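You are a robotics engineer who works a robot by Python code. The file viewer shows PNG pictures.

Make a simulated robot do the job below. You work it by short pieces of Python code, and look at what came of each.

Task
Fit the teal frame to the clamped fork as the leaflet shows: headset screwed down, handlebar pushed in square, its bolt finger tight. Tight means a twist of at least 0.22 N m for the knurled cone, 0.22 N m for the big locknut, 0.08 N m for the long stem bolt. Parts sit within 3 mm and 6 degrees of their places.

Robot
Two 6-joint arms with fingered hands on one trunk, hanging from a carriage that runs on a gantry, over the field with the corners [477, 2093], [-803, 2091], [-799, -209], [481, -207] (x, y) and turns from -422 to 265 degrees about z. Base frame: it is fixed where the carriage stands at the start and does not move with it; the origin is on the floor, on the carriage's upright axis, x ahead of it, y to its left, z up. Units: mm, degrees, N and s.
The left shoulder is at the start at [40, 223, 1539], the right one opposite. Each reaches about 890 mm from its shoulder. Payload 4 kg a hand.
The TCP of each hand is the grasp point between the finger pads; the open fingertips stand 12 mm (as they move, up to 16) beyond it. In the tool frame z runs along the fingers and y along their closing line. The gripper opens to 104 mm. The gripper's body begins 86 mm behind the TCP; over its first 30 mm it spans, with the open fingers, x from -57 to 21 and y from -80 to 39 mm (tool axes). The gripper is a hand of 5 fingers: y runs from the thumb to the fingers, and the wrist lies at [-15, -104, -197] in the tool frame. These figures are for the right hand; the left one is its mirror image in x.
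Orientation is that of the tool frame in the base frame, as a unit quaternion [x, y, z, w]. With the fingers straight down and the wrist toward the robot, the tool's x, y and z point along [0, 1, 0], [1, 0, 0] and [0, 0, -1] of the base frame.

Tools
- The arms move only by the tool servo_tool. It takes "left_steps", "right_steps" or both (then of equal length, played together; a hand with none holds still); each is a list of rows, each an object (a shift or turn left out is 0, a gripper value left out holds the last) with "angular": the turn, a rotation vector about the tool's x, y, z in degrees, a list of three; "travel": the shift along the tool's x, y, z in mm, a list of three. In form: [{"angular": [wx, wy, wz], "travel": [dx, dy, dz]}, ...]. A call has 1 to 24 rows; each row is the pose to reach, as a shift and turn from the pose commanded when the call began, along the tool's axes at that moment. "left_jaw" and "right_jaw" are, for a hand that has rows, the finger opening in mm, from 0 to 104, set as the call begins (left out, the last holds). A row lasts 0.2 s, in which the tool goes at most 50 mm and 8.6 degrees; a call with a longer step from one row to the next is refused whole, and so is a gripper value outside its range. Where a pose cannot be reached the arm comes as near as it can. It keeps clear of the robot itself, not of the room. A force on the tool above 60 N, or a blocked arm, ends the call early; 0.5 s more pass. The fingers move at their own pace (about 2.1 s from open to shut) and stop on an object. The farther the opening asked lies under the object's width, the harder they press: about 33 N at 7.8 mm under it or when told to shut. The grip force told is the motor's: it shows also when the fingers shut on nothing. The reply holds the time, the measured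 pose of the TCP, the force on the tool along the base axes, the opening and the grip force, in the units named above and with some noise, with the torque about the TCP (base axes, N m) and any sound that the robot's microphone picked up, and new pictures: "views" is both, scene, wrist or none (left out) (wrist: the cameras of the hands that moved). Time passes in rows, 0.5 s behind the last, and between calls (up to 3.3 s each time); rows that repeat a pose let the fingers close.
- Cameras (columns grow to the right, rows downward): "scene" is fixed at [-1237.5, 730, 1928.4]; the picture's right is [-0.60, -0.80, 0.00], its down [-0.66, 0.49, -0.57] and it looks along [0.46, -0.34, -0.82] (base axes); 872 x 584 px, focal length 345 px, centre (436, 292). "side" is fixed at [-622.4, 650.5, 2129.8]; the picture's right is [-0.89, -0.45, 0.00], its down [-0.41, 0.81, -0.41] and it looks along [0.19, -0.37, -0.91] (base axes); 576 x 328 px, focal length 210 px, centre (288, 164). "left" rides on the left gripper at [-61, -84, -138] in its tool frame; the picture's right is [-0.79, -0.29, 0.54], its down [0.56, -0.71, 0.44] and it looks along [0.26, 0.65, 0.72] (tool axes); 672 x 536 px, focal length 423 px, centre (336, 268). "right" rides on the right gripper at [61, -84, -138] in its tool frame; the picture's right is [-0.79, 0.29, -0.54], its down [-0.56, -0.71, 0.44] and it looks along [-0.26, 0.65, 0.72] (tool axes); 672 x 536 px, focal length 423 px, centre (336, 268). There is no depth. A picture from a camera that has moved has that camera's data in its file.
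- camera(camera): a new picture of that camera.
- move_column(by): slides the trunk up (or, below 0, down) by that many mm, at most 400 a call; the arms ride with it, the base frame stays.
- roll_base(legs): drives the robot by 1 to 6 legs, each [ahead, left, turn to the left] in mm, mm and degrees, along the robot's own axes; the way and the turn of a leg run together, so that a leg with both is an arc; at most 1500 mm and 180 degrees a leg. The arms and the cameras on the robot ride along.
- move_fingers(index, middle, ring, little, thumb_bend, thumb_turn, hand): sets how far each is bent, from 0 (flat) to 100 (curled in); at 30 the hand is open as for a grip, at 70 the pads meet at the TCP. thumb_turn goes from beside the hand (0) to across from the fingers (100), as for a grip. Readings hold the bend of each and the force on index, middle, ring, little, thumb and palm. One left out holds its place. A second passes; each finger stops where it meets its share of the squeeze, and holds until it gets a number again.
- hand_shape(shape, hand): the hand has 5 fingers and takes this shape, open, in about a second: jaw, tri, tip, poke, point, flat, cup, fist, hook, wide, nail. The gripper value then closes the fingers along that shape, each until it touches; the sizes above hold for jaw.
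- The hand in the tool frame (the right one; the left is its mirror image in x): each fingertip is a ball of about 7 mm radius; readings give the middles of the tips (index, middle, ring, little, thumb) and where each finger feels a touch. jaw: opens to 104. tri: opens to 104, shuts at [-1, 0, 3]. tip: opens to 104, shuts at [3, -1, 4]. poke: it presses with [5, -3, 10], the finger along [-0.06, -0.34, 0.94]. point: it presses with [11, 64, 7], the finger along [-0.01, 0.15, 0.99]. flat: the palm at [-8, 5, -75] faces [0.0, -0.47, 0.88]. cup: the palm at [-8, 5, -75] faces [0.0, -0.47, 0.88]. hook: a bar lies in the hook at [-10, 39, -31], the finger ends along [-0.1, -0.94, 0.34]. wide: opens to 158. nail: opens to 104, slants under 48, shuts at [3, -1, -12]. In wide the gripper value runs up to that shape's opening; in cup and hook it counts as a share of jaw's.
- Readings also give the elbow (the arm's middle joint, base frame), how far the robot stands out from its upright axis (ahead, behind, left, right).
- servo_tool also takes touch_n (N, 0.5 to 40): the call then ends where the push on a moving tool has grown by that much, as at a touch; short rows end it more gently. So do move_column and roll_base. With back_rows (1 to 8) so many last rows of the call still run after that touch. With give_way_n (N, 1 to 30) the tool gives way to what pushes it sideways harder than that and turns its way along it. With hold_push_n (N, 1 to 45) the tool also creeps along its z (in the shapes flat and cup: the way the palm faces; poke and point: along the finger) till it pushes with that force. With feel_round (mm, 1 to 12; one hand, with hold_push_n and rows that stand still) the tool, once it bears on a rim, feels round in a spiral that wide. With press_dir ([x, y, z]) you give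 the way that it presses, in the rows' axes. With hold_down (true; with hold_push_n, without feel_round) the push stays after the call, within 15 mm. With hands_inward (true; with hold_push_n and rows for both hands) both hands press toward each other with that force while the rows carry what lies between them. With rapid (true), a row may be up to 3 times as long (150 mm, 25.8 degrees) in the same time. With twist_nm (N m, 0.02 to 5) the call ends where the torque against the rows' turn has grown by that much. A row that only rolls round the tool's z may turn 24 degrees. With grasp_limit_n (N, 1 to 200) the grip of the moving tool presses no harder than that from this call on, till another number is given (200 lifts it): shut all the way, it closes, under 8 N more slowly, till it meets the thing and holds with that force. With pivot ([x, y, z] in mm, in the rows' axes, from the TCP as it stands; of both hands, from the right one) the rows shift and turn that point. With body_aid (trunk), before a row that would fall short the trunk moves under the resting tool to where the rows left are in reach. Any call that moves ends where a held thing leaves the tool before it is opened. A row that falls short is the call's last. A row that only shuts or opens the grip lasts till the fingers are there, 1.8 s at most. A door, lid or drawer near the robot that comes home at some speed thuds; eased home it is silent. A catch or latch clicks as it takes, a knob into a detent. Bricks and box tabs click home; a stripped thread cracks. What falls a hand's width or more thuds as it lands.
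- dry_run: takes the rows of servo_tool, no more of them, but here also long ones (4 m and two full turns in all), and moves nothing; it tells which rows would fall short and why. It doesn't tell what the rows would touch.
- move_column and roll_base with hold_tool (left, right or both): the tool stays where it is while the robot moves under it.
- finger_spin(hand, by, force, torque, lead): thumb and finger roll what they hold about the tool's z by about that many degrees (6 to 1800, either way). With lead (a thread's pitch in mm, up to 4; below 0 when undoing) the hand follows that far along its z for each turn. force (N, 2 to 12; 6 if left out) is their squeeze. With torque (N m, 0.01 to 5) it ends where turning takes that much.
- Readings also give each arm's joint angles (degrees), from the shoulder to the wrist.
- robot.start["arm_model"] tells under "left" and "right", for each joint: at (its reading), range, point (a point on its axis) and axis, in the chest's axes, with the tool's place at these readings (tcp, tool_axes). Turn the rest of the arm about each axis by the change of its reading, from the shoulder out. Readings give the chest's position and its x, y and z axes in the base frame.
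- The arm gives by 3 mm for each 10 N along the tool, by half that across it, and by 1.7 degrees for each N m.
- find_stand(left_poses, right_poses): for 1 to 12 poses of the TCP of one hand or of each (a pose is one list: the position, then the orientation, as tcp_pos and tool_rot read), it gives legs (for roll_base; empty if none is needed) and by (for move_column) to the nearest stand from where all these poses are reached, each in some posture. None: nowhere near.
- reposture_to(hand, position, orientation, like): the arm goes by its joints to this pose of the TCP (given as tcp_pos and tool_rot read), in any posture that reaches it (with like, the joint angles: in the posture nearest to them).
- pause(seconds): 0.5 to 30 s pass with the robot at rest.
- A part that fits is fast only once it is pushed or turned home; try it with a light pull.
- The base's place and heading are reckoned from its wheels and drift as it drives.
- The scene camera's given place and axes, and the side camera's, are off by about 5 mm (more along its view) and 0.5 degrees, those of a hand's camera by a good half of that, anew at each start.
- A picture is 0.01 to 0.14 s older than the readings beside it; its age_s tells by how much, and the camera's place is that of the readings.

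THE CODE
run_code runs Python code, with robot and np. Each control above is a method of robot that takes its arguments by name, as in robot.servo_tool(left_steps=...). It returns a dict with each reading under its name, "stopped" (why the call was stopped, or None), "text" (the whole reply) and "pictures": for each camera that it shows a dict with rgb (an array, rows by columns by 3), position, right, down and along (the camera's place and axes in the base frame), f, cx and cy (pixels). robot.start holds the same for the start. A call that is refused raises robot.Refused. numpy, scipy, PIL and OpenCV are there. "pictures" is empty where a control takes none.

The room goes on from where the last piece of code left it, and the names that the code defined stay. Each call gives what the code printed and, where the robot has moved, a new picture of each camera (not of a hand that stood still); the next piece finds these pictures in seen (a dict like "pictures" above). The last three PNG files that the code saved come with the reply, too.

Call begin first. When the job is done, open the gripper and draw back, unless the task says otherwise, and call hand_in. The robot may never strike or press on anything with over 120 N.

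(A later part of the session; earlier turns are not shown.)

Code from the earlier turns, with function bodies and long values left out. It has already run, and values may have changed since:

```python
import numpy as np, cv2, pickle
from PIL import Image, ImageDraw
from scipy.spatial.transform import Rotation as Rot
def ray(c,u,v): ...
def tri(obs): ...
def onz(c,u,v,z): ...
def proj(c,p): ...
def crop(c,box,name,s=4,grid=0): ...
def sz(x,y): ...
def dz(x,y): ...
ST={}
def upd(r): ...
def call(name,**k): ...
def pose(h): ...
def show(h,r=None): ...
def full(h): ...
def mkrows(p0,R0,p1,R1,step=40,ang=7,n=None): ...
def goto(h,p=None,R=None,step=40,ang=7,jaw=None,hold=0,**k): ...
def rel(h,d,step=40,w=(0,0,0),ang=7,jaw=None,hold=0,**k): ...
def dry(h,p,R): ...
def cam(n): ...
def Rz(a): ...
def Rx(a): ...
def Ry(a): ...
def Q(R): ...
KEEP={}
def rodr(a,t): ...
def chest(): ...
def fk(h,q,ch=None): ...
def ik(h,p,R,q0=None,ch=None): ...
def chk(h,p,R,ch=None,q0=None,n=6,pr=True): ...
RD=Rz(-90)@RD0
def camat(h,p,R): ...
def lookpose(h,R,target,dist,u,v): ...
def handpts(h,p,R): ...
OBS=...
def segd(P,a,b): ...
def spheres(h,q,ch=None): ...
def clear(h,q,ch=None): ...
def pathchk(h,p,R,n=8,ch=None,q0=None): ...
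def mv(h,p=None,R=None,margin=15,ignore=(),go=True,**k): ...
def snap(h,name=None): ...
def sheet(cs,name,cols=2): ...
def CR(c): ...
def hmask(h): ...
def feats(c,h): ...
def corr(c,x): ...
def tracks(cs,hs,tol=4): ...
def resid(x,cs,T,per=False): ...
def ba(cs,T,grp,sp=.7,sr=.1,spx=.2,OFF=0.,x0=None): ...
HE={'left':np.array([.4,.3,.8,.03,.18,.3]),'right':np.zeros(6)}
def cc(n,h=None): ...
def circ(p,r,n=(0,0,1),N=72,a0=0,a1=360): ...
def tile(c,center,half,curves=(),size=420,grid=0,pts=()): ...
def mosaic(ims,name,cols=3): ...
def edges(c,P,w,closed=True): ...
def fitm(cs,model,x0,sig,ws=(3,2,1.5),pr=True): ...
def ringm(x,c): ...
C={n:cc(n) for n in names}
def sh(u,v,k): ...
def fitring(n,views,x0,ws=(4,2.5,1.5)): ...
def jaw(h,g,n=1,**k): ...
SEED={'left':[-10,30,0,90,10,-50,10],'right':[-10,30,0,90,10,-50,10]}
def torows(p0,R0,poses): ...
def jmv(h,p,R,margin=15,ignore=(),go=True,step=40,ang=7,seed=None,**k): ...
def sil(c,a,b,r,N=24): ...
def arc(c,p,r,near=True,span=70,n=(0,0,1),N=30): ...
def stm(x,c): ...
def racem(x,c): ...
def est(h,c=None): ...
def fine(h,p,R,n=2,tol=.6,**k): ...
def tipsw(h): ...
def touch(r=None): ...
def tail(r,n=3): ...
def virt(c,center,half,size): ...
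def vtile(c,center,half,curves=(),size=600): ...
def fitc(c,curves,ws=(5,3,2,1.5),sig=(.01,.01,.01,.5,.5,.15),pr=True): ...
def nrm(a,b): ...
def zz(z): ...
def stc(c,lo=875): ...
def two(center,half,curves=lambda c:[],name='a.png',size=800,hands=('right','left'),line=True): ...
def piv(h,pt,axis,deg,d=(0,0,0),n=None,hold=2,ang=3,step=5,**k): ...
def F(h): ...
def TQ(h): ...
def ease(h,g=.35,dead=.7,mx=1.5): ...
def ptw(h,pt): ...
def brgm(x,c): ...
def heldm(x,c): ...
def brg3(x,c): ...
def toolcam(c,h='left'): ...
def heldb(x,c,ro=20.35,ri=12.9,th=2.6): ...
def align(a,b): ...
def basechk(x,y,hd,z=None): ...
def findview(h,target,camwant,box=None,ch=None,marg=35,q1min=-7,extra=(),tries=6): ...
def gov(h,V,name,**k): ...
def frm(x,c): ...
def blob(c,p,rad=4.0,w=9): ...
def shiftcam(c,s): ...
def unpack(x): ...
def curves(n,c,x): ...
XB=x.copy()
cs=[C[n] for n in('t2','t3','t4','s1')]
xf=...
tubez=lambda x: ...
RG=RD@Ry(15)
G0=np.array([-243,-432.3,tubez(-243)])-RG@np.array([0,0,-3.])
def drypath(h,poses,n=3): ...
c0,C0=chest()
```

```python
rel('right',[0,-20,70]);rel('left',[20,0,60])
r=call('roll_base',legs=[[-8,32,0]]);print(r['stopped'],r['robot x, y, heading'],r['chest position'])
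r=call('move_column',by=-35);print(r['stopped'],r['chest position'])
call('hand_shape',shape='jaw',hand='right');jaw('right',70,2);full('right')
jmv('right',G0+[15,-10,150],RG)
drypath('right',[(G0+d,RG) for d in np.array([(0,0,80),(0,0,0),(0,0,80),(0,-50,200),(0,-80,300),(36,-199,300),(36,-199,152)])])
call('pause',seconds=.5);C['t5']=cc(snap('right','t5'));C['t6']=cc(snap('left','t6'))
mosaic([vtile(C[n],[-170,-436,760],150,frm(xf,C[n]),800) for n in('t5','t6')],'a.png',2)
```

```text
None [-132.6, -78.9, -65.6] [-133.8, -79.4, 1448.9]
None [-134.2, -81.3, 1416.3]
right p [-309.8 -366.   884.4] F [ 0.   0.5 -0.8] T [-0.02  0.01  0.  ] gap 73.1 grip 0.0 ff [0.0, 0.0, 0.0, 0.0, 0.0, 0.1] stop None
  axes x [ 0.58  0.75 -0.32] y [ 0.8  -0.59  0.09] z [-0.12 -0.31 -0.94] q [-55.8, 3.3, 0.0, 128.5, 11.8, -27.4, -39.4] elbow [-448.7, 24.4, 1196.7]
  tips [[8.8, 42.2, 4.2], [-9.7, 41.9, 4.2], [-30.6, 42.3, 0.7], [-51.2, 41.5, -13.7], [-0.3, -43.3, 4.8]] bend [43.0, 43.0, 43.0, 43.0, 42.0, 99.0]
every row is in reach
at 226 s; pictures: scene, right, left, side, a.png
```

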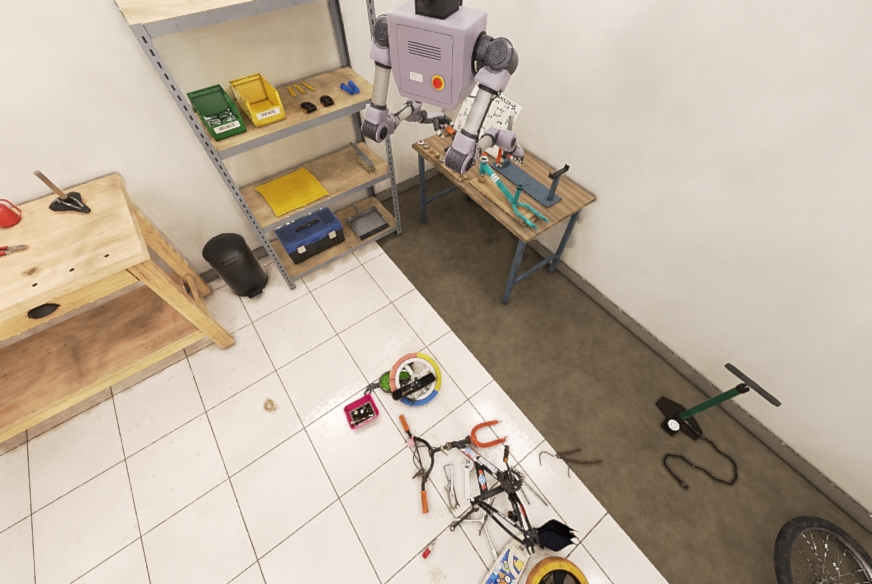

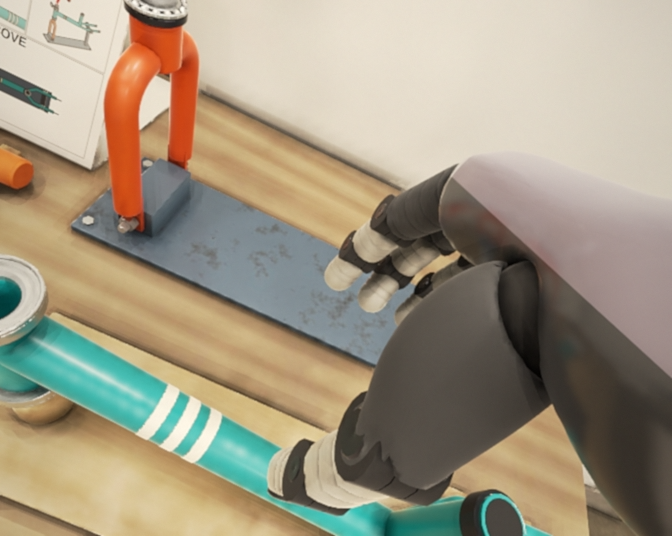

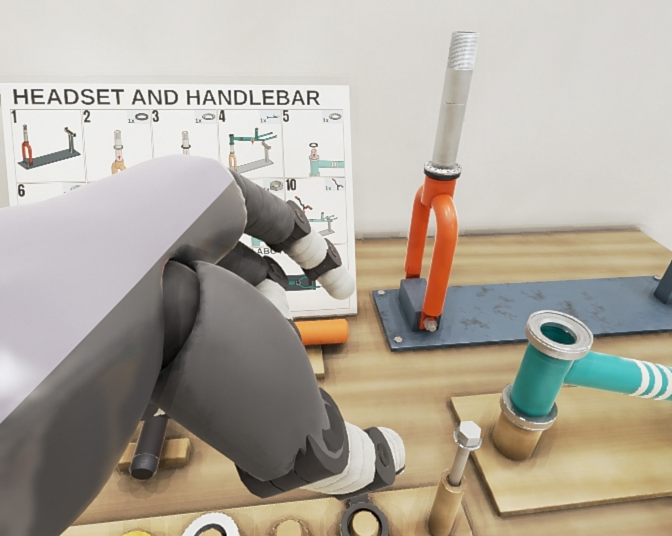

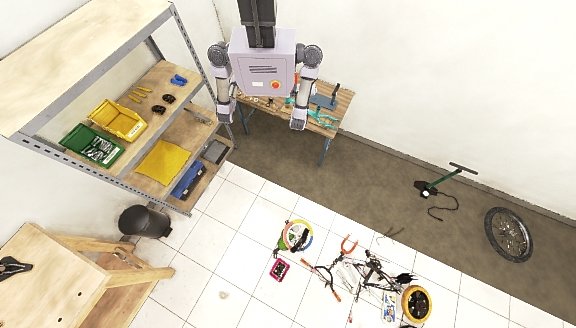

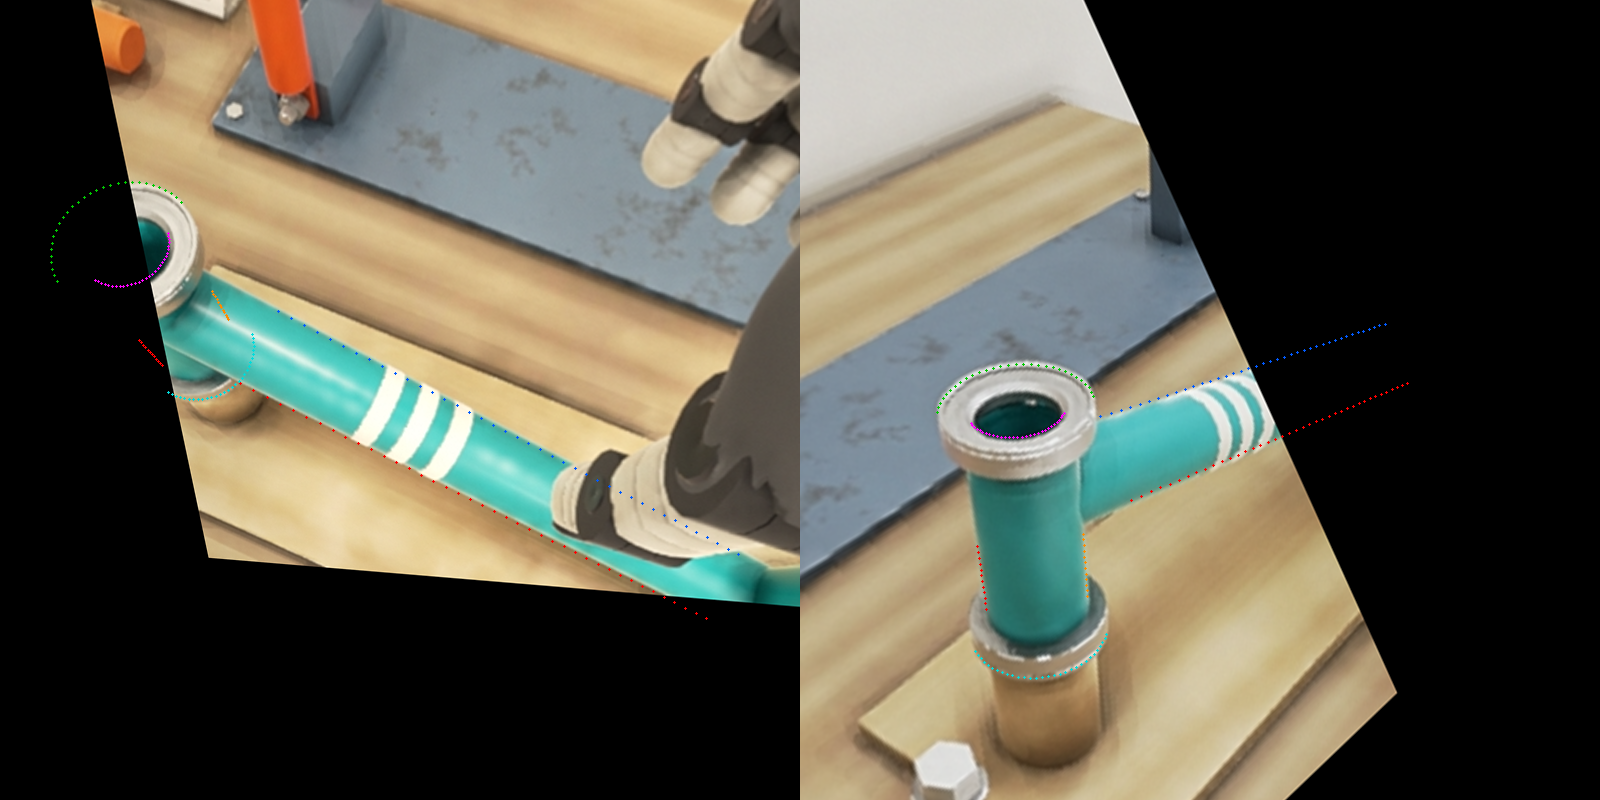

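```python
V=findview('left',[-230,-433,760],[60,-220,960],tries=3,q1min=-3,extra=([-75,-433,760],),box=(420,640,80,420))
gov('left',V,'t7')
mv('right',G0+[12,0,60],RG,margin=5,step=20,touch_n=8)
fine('right',G0+[8,0,30],RG,touch_n=6)
r=rel('right',[-8,0,-30],step=5,touch_n=4);full('right')
fine('right',G0,RG,touch_n=4);show('right')
a,b=two(G0+[0,0,10],120)
```

```text
view left q [-22.  -3.   0. 101.  72. -55. -47.] cam [  67. -216.  958.] uv [612. 359.] tcp [  25. -349.  856.] z [-0.68 -0.32 -0.66]
jmv left [  25. -349.  856.] q [-22.  -3.   0. 101.  72. -55. -47.] {'bolt': (44, 4)}  zmin 856
mv right [-230. -432.  786.] q [-32.  -7.   0. 100. -12. -28.  32.] ikerr 0.0 {'tube': (40, 0)} 
fine err [-1.3  -0.51 -0.25] [ 0.3  -0.23  0.02]
right p [-241.3 -433.1  723.7] F [ 1.1 -0.6  0.5] T [ 0.   -0.05  0.02] gap 73.1 grip 0.0 ff [0.0, 0.1, 0.1, 0.1, 0.1, 0.0] stop None
  axes x [0.96 0.   0.26] y [ 0. -1. -0.] z [ 0.26  0.   -0.96] q [-27.7, -3.3, 0.0, 84.1, -15.0, -17.6, 39.9] elbow [-358.1, -80.6, 1097.7]
  tips [[8.8, 42.2, 4.2], [-9.7, 41.9, 4.2], [-30.6, 42.3, 0.7], [-51.2, 41.5, -13.7], [0.1, -42.9, 2.9]] bend [43.0, 43.0, 43.0, 43.0, 41.0, 99.0]
fine err [ 0.43 -0.26  0.29] [ 0.14  0.33 -0.03]
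right p [-241.  -433.4  726.1] F [ 0.  -0.6  0.4] T [ 0.01 -0.02 -0.01] gap 73.1 grip 0.1 ff [0.0, 0.0, 0.1, 0.0, 0.1, 0.1] stop None
right dir [-0.96  0.29  0.  ] dist 163.0
right dir [-0.57  0.82  0.  ] dist 437.0
at 236 s; pictures: scene, right, left, side, a.png
```

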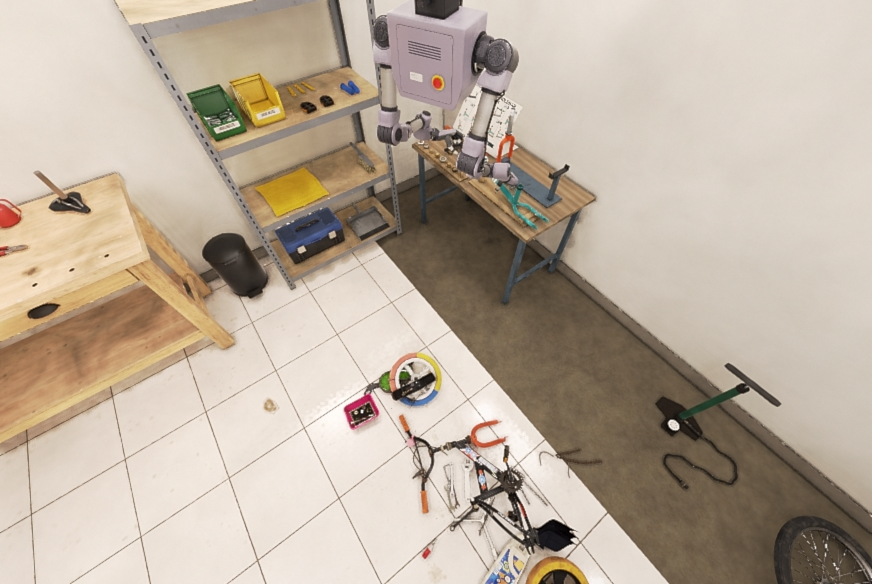

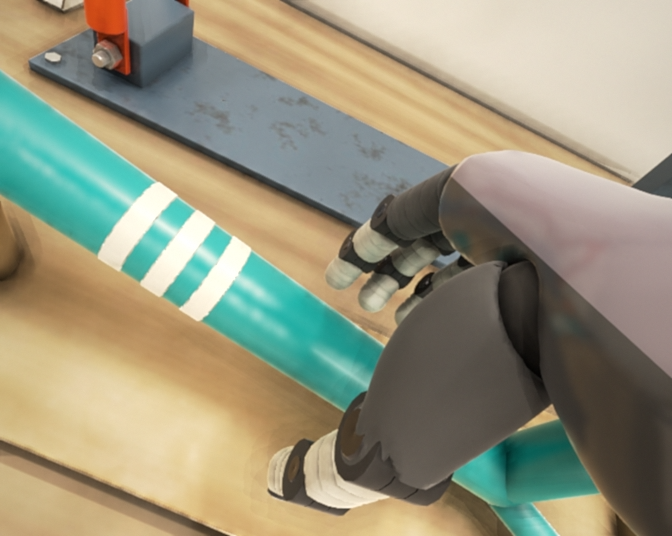

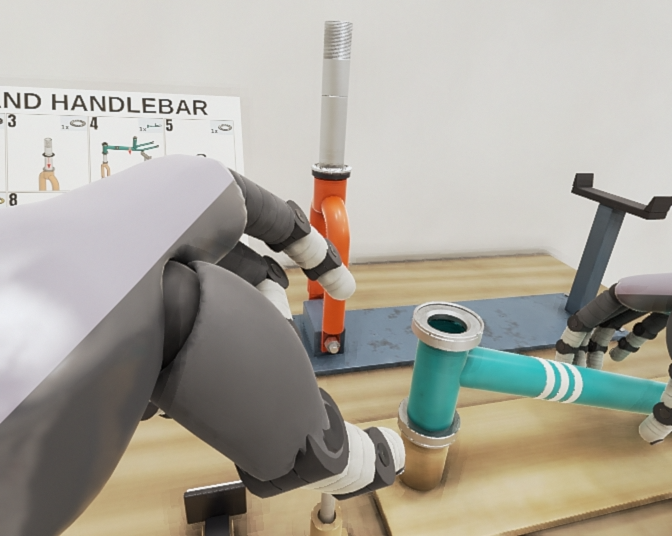

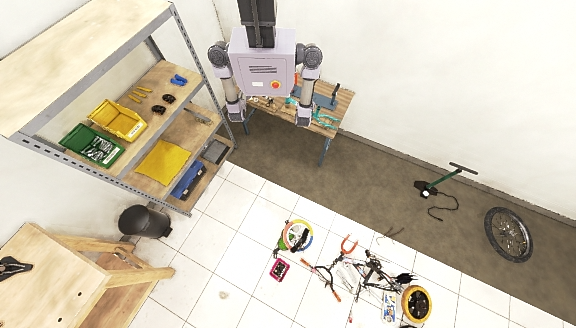

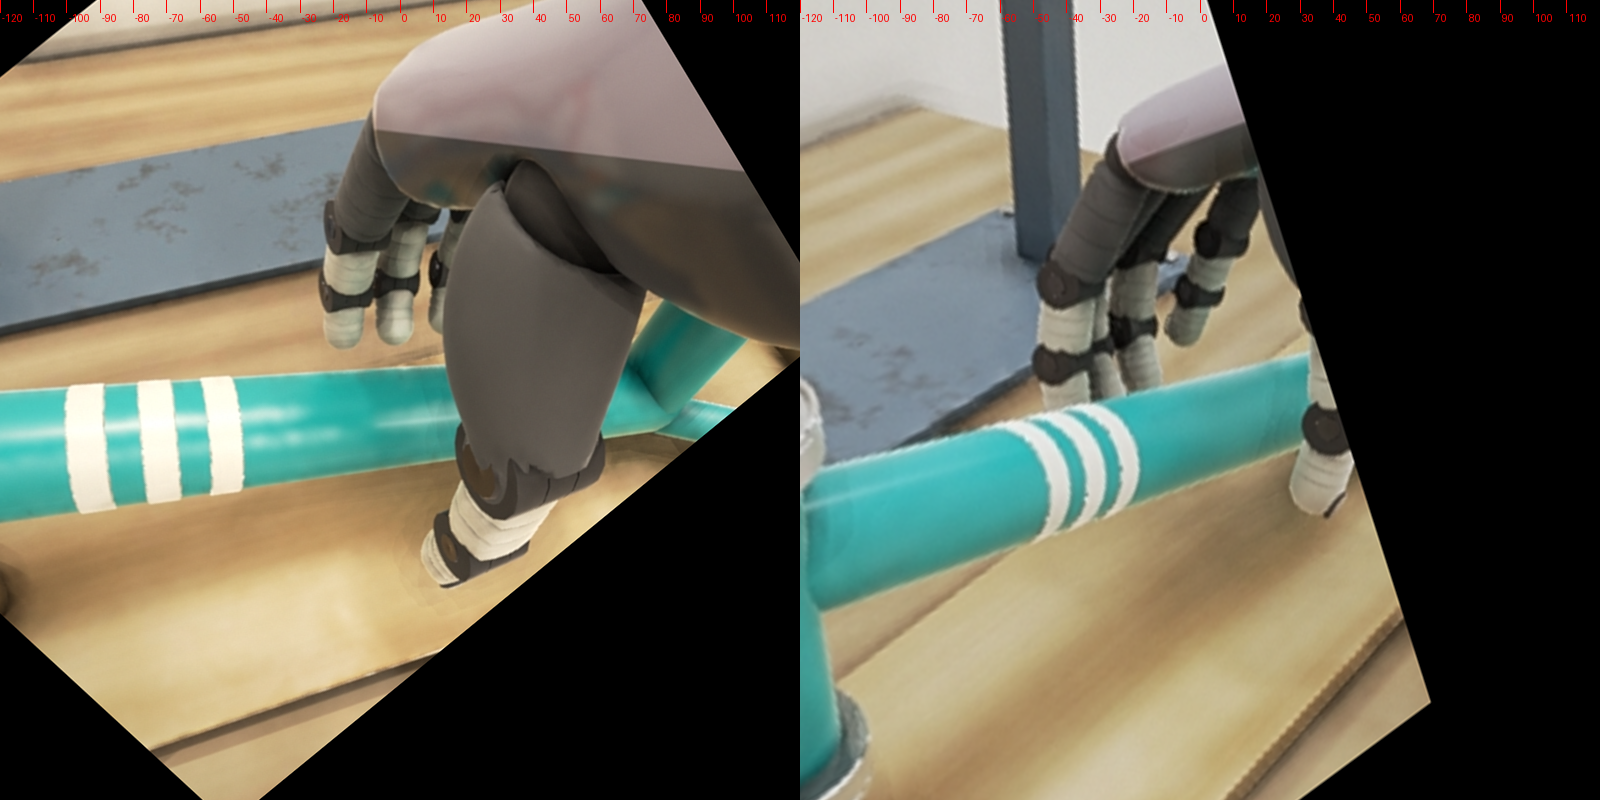

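```python
C['g0']=cc(snap('right','g0'));C['g0l']=cc(snap('left','g0l'))
r=jaw('right',0,4,grasp_limit_n=10);show('right');print(tail(r),ST['right_fingertips'])
r=jaw('right',0,4);show('right')
r=jaw('right',0,5,grasp_limit_n=200);show('right');print(tail(r),ST['right_fingertips'])
r=call('pause',seconds=2);show('right');print(tail(r))
a,b=two(np.array([-150,-433,750.]),120,lambda c:frm(xf,c))
```

```text
right p [-241.3 -432.2  727.3] F [ 0.4 -1.7  0.5] T [-0.05  0.    0.04] gap 24.8 grip 9.9 ff [6.0, 2.3, 1.7, 0.2, 8.8, 0.1] stop None
['right_touch: [[7.2, 14.2, 3.9], [-10.4, 16.0, 2.5], [-28.3, 15.0, 0.9], -, [0.4, -16.2, 0.9]]', "right joints allow a turn about the tool's z of: [40.0, 0.0]"] [[7.1, 18.9, 6.0], [-10.0, 20.1, 3.7], [-27.3, 19.7, 1.0], [-46.5, 15.1, -12.1], [-0.4, -21.4, 2.2]]
right p [-241.3 -432.2  727.3] F [ 0.  -3.1  0.1] T [-0.03  0.01 -0.01] gap 24.8 grip 10.1 ff [6.1, 2.2, 1.8, 0.1, 8.7, 0.1] stop None
right p [-241.2 -431.8  727. ] F [ 0.6 -0.9 -1.1] T [-0.04  0.04  0.13] gap 20.7 grip 32.7 ff [18.0, 8.3, 4.6, 1.8, 30.8, 0.1] stop None
['right_touch: [[6.7, 14.5, 3.2], [-10.5, 15.1, 3.7], [-27.8, 15.1, -0.3], [-45.6, 11.4, -9.2], [-0.9, -14.7, 1.7]]', "right joints allow a turn about the tool's z of: [40.0, 0.0]"] [[6.6, 18.7, 4.4], [-10.0, 20.1, 3.7], [-27.3, 19.7, 1.0], [-45.9, 13.8, -12.1], [0.6, -20.0, 3.6]]
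right p [-241.4 -431.8  727. ] F [ 0.9 -1.2 -0.4] T [-0.03  0.06  0.2 ] gap 20.6 grip 32.8 ff [18.1, 8.0, 4.4, 2.5, 31.0, 0.0] stop None
['right_touch: [[7.4, 15.3, 2.9], [-10.0, 14.5, 3.4], [-28.5, 15.2, -0.1], [-46.1, 11.0, -9.4], [0.1, -14.5, 1.7]]']
right dir [-0.79 -0.62  0.  ] dist 162.0
right dir [-0.7   0.71  0.  ] dist 369.0
at 244 s; pictures: scene, right, side, a.png
```

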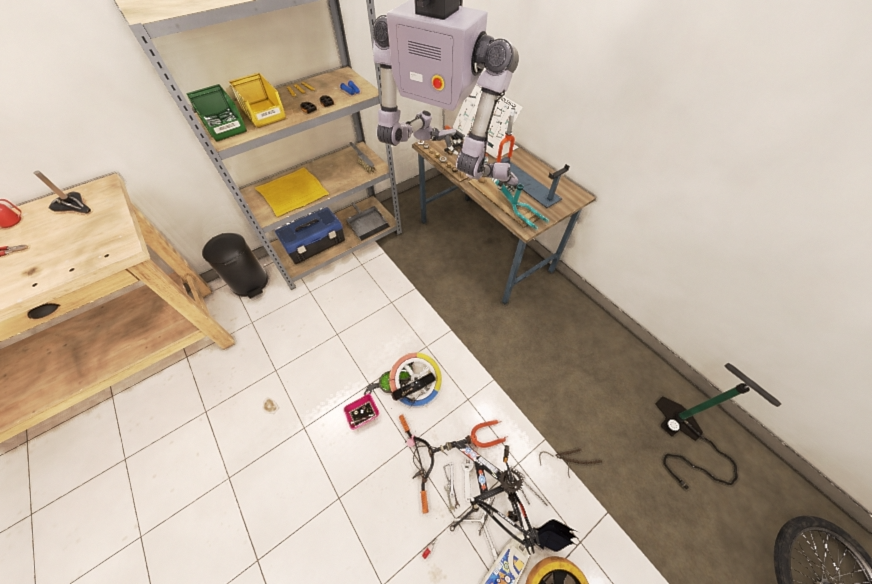

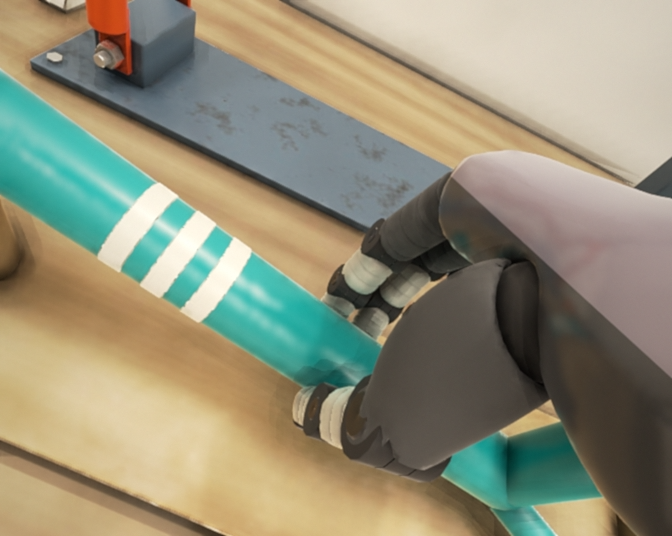

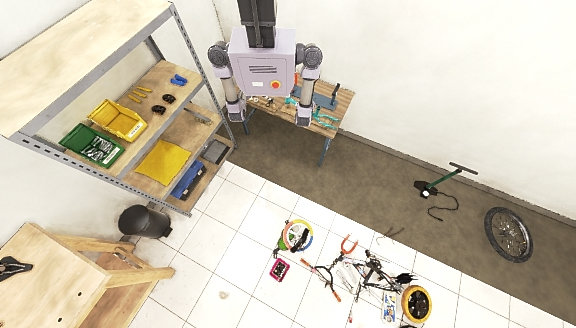

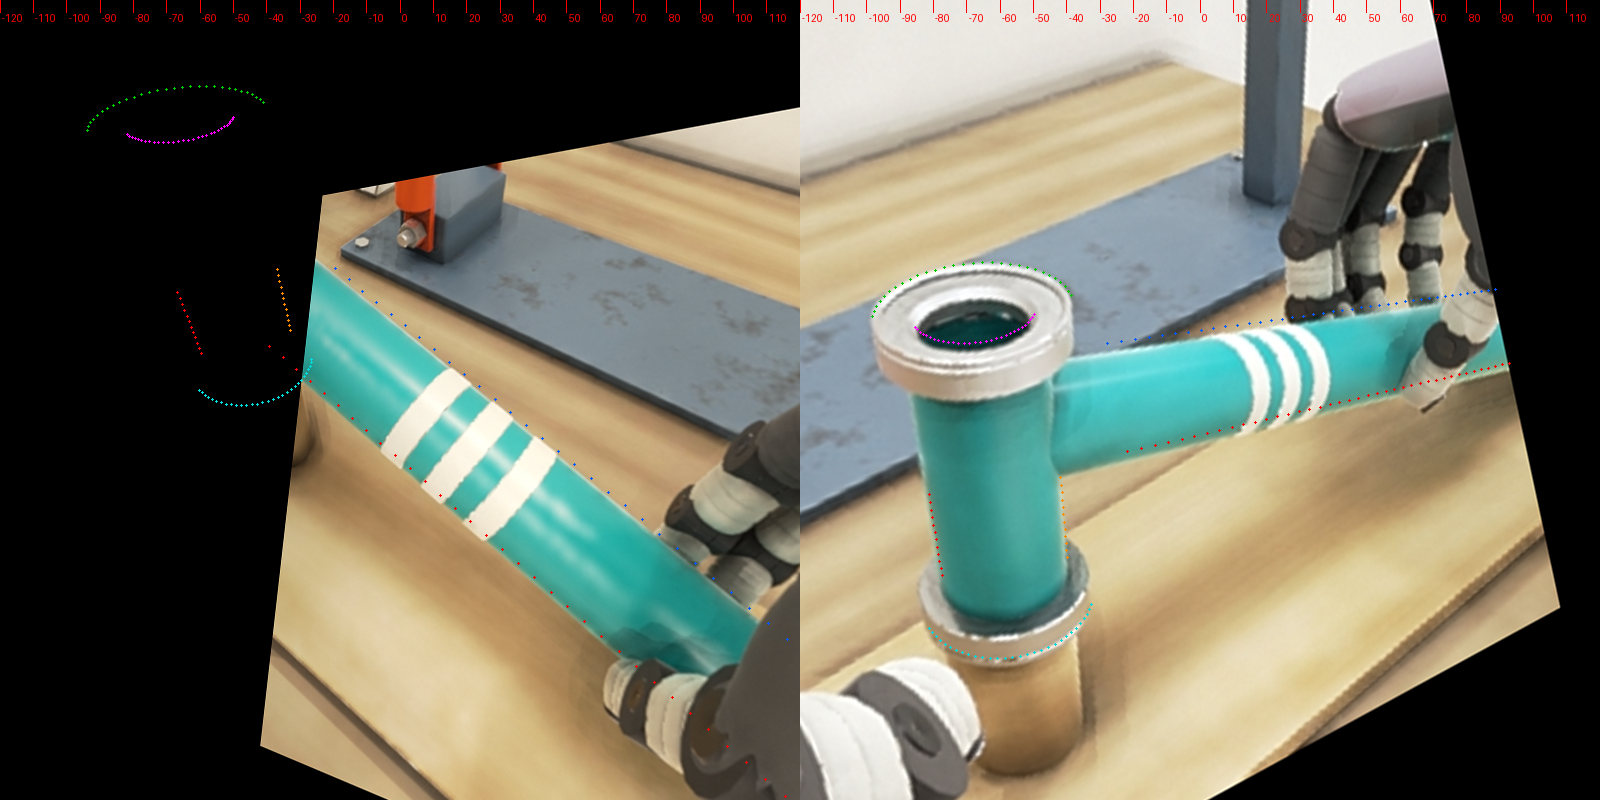

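```python
for i in range(4):
    r=rel('right',[0,0,3],step=1.5,hold=3);print(pose('right')[0],F('right'),TQ('right'),ST['right_finger forces'],r['stopped'])
r=call('pause',seconds=2);print(F('right'),TQ('right'),tail(r))
C['g1']=cc(snap('right','g1'));C['g1l']=cc(snap('left','g1l'))
mosaic([vtile(C[n],[-120,-433,760],90,frm(xf,C[n]),700) for n in('g0l','g1l')]+[Image.fromarray(KEEP[n]['rgb']) for n in('g0','g1')],'a.png',2)
```

```text
[-241.5 -432.7  727.1] [-0.7 -0.9 -6. ] [-0.02  0.02  0.09] [18.2, 7.8, 3.9, 1.5, 30.6, 0.0] None
[-240.5 -431.6  729.7] [ 0.1 -0.5 -6.2] [-0.04 -0.02  0.09] [18.2, 8.0, 4.0, 0.3, 30.5, 0.1] None
[-240.8 -433.   733.1] [ 0.4  0.  -7.6] [-0.05 -0.04  0.03] [18.2, 8.1, 3.8, 0.0, 30.5, 0.0] None
[-241.1 -430.7  735.1] [-0.1  0.1 -7.3] [ 0.02 -0.02 -0.02] [18.1, 8.3, 4.0, 0.0, 30.3, 0.0] None
[ 0.2  0.1 -7.7] [-0.02  0.01  0.  ] ['right_touch: [[6.4, 15.1, 3.3], [-10.7, 14.9, 3.2], [-27.2, 15.5, 0.7], -, [-0.2, -16.5, 1.7]]']
at 251 s; pictures: scene, right, side, a.png
```

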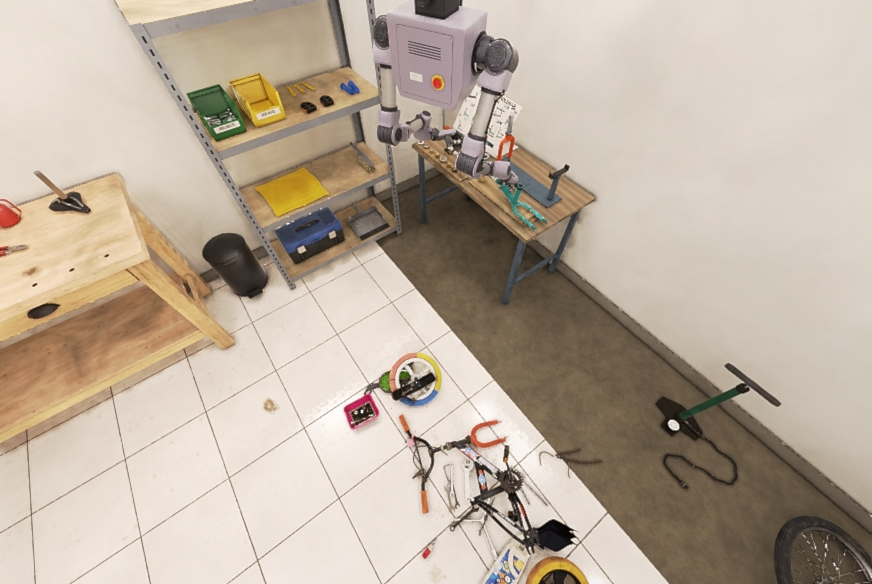

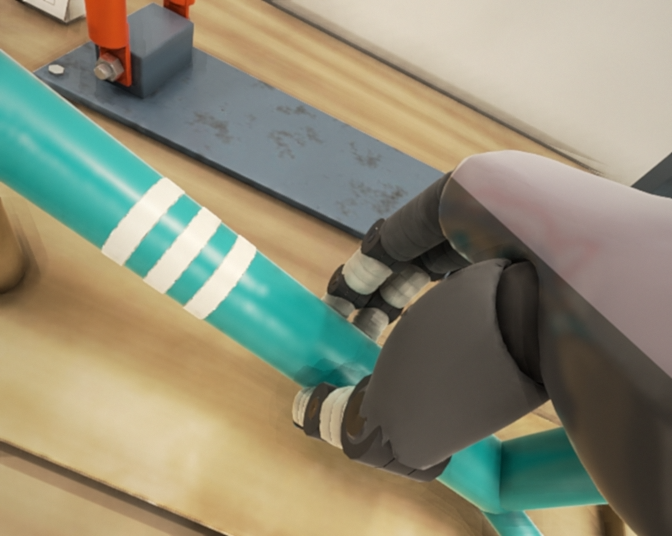

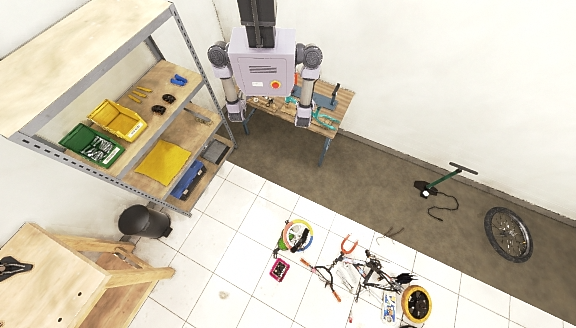

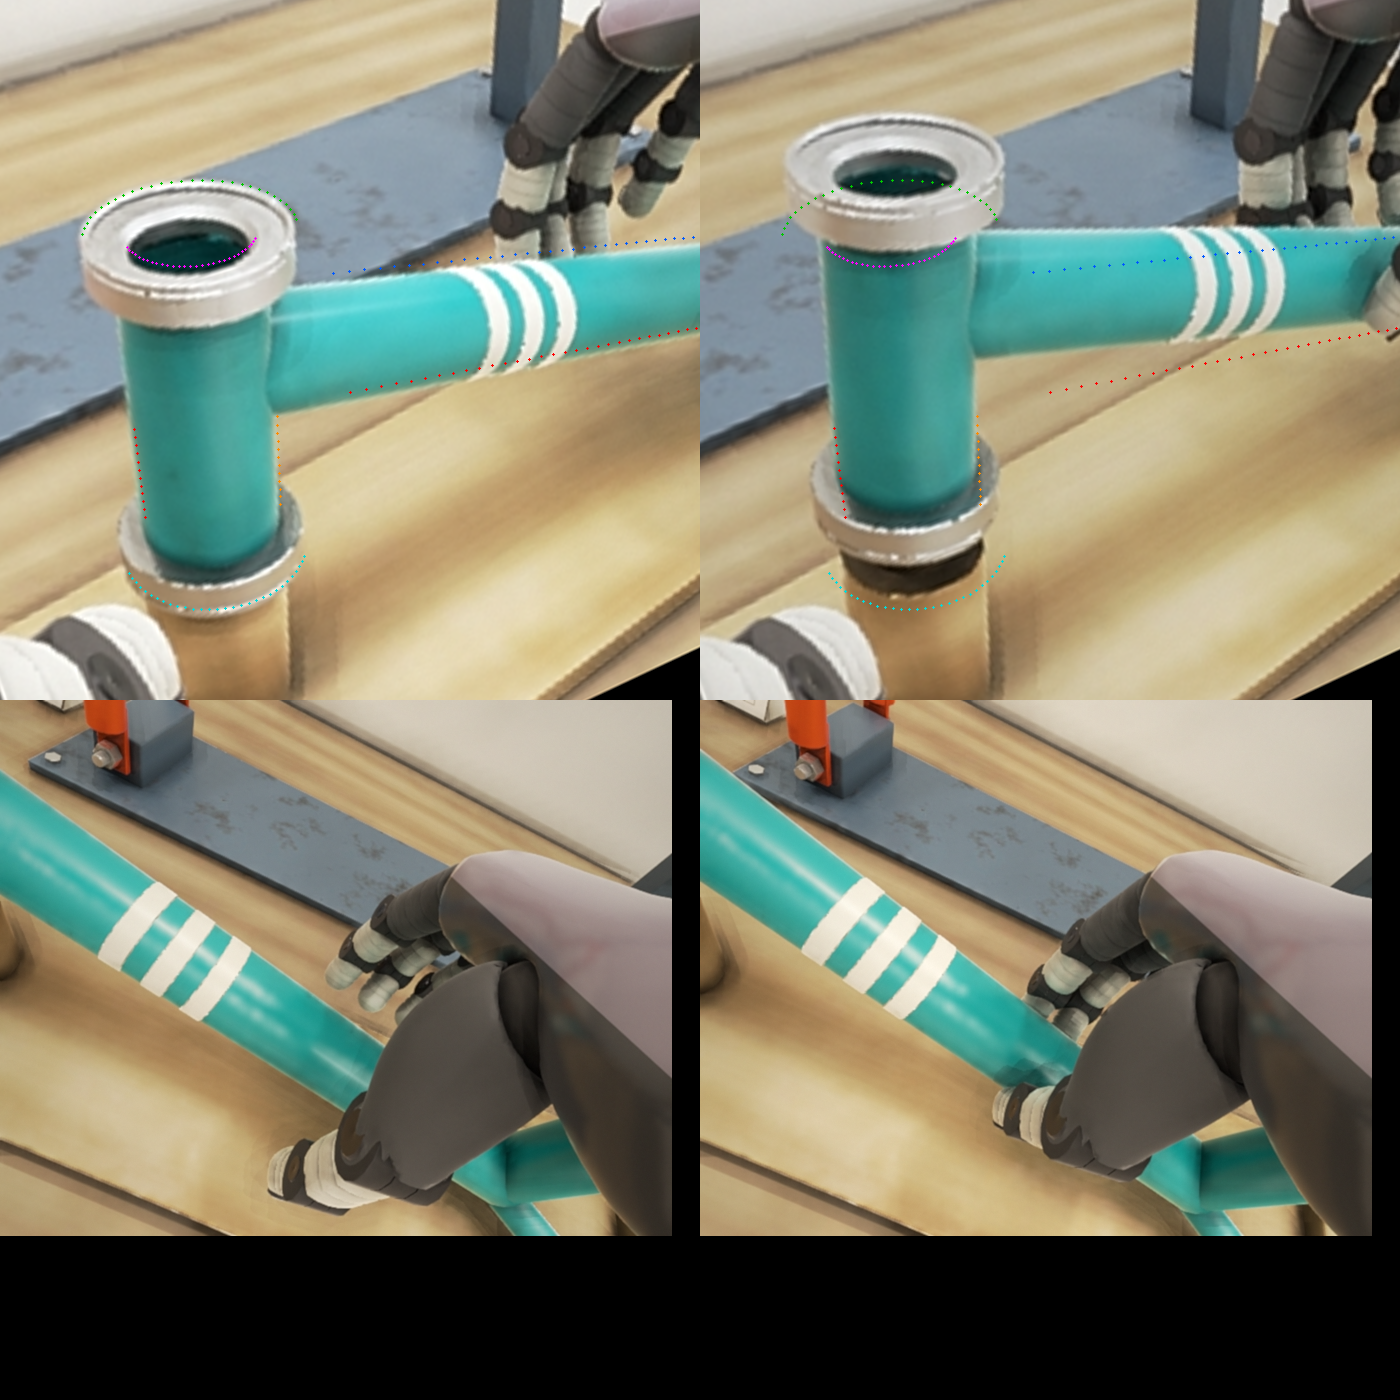

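```python
for i in range(6):
    r=rel('right',[0,0,10],step=3,hold=2,touch_n=6);print(pose('right')[0],F('right'),TQ('right'),ST['right_finger forces'])
    if r['stopped']:break
    if i in(0,2): C['g%dl'%(i+2)]=cc(snap('left'))
C['g5']=cc(snap('right','g5'));C['g5l']=cc(snap('left','g5l'))
mosaic([vtile(C[n],[-110,-433,790],100,[],600) for n in('g2l','g4l','g5l') if n in C],'a.png',3)
```

```text
[-243.  -431.6  748.2] [-0.2  0.3 -6.7] [-0.01 -0.13  0.03] [17.6, 8.2, 4.0, 0.0, 30.3, 0.1]
[-242.2 -432.6  758. ] [-0.7  0.7 -7.3] [-0.04 -0.13 -0.01] [17.2, 8.2, 3.8, 0.0, 30.1, 0.0]
[-242.6 -431.2  768.9] [ 0.2 -0.6 -7. ] [-0.03 -0.12  0.05] [17.5, 7.5, 3.7, 0.1, 29.4, 0.0]
[-242.2 -431.8  778.2] [-0.5 -0.1 -7.5] [-0.02 -0.1   0.05] [17.3, 7.4, 3.3, 0.1, 29.0, 0.1]
[-242.5 -432.1  788.6] [-0.8  0.2 -7.8] [-0.03 -0.09  0.  ] [17.0, 7.9, 3.2, 0.0, 28.9, 0.1]
[-241.4 -431.8  798.8] [-0.2 -0.4 -6.5] [-0.01 -0.06 -0.02] [16.9, 8.1, 3.0, 0.1, 28.8, 0.0]
at 260 s; pictures: scene, right, side, a.png
```

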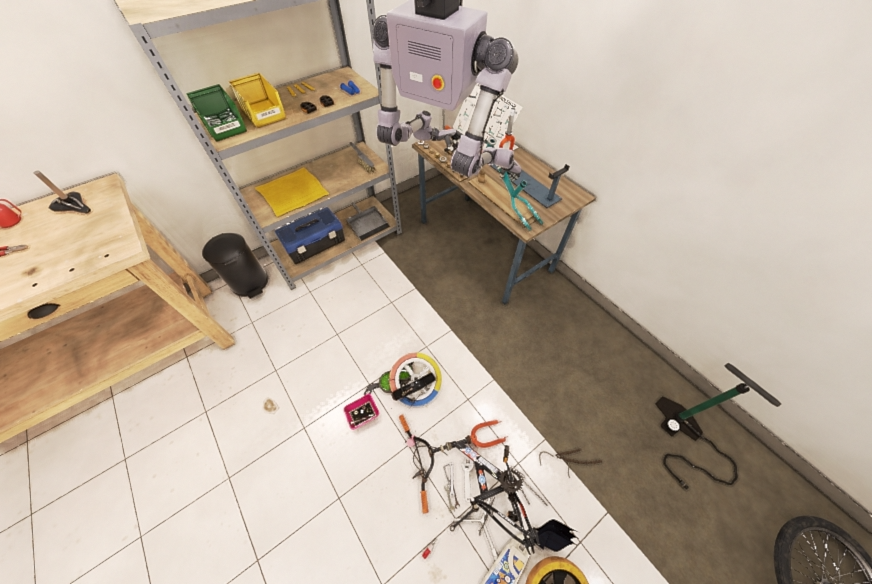

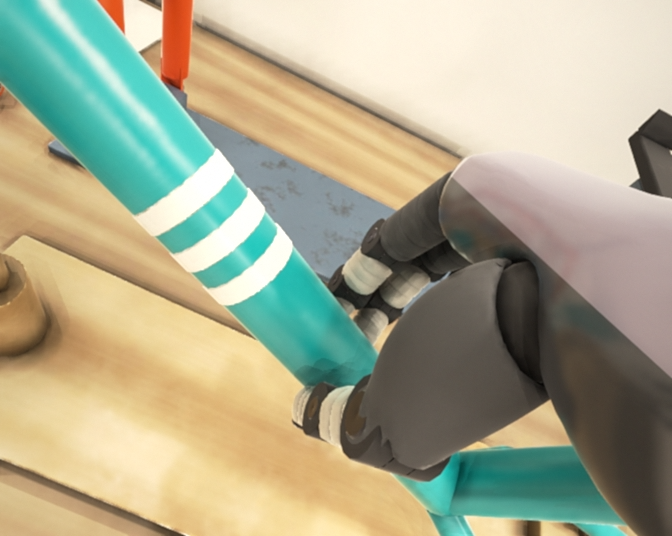

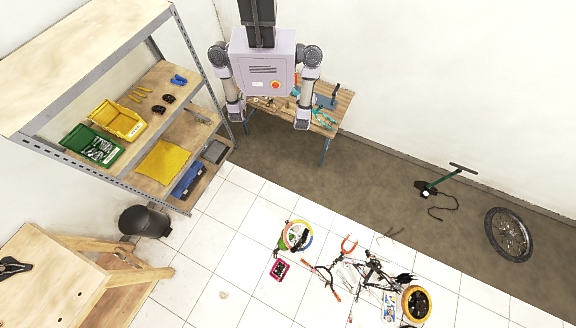

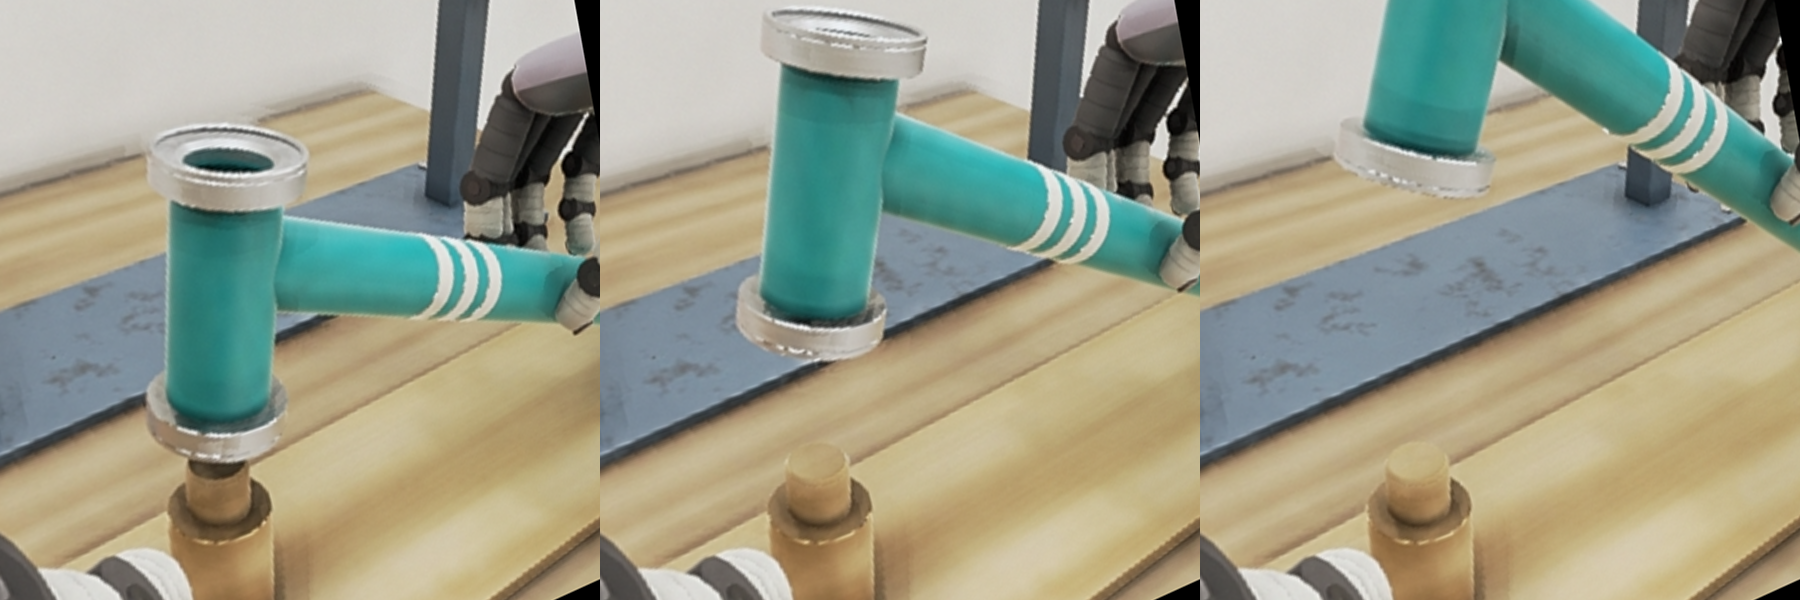

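```python
for i in range(4):
    r=rel('right',[0,0,-10],step=3,hold=2,touch_n=6);print(pose('right')[0],F('right'),TQ('right'),ST['right_finger forces'])
    if r['stopped']:break
C['g6']=cc(snap('right','g6'));C['g6l']=cc(snap('left','g6l'))
mosaic([vtile(C[n],[-110,-433,790],100,[],700) for n in('g4l','g6l')],'a.png',3)
```

```text
[-242.6 -431.4  788.6] [ 0.5  0.  -6.3] [-0.07  0.03  0.04] [17.2, 7.9, 4.8, 0.0, 29.6, 0.1]
[-243.4 -432.6  778.9] [ 0.4  0.4 -6. ] [-0.08  0.08  0.02] [17.0, 8.5, 6.0, 0.0, 30.6, 0.0]
[-241.7 -432.4  769.9] [ 0.1  0.1 -5.9] [-0.02  0.11 -0.03] [18.1, 9.7, 3.7, 0.0, 30.5, 0.0]
[-242.1 -431.7  757.3] [-0.2 -0.2 -5.1] [-0.03  0.17 -0.04] [18.1, 10.3, 3.7, 0.0, 30.9, 0.1]
at 265 s; pictures: scene, right, side, a.png
```

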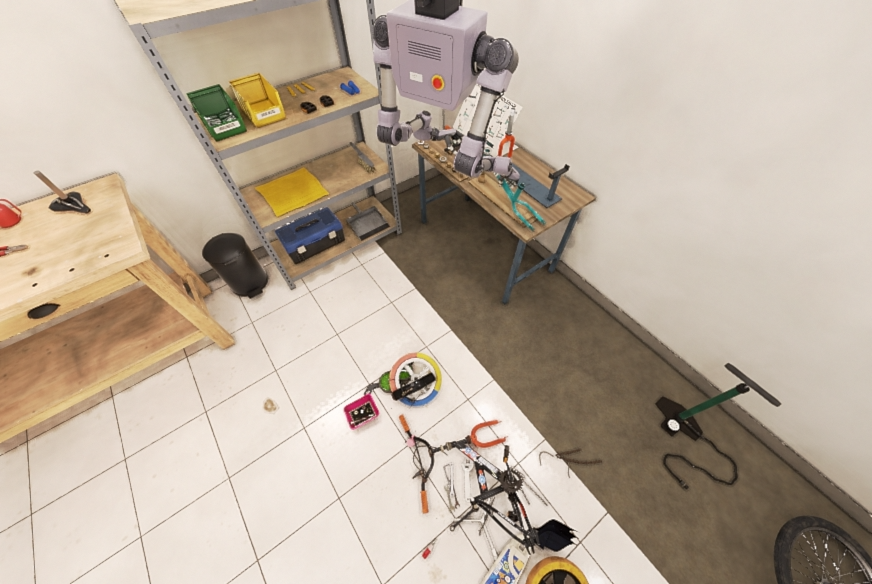

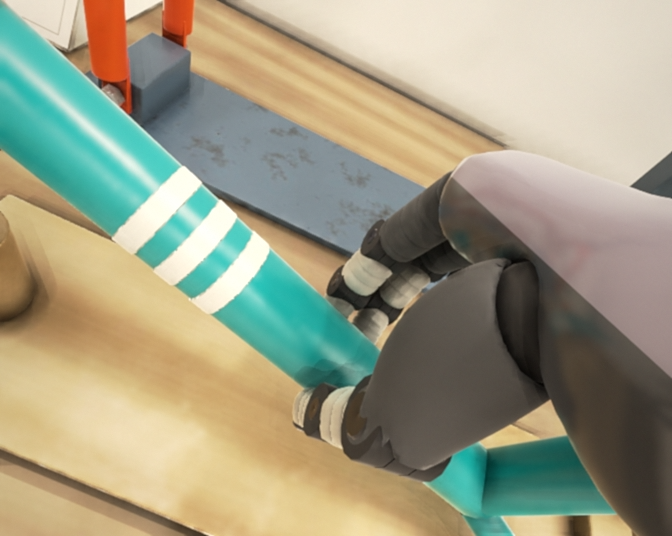

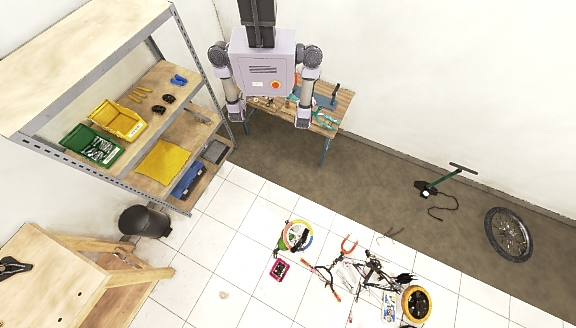

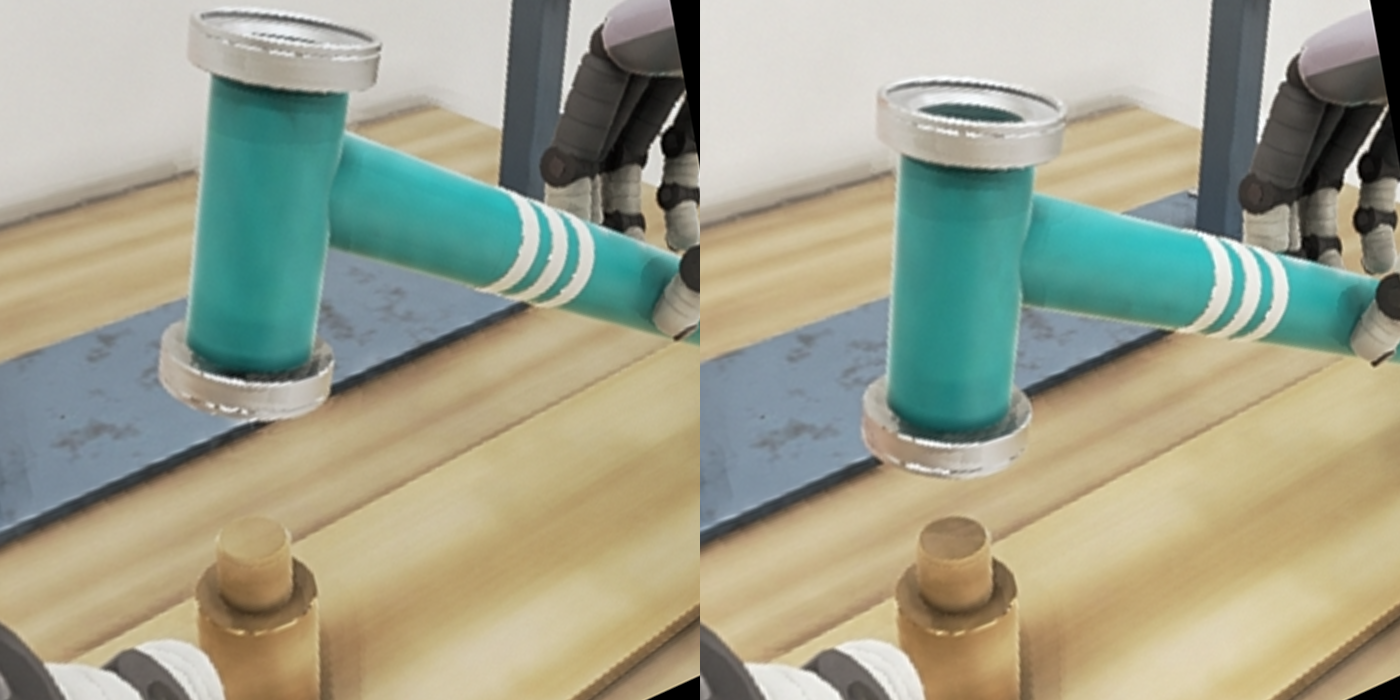

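```python
for i in range(6):
    r=rel('right',[0,0,-5],step=1.7,hold=2,touch_n=5);print(pose('right')[0],F('right'),TQ('right'),ST['right_finger forces'])
    if i==2: C['g6l']=cc(snap('left'))
    if r['stopped']:break
C['g7']=cc(snap('right','g7'));C['g7l']=cc(snap('left','g7l'))
mosaic([vtile(C[n],[-110,-433,770],100,[],700) for n in('g6l','g7l')],'a.png',3)
```

```text
[-242.8 -431.   754.1] [ 0.3  0.2 -5.7] [-0.08  0.17 -0.04] [18.1, 10.5, 3.7, 0.1, 31.2, 0.0]
[-241.9 -433.2  748.8] [ 0.3  1.2 -6. ] [-0.07  0.22  0.  ] [18.2, 10.7, 3.7, 0.0, 31.5, 0.1]
[-242.6 -432.1  742.8] [ 0.2  0.  -6.1] [0.02 0.17 0.  ] [18.3, 10.2, 3.7, 0.0, 31.0, 0.0]
[-243.9 -431.3  738.5] [ 0.8  0.1 -6.5] [0.01 0.22 0.04] [18.3, 10.6, 3.8, 0.0, 31.0, 0.1]
STOP stopped in row 4 (right hand): the force on the tool changed by as much as was asked; the commanded pose now lies on the row's line, as far along as the tool got
[-241.3 -432.2  735.8] [ 0.6  1.  -5.1] [0.06 0.17 0.09] [19.6, 8.6, 3.3, 0.1, 31.0, 0.1]
at 272 s; pictures: scene, right, side, a.png
```

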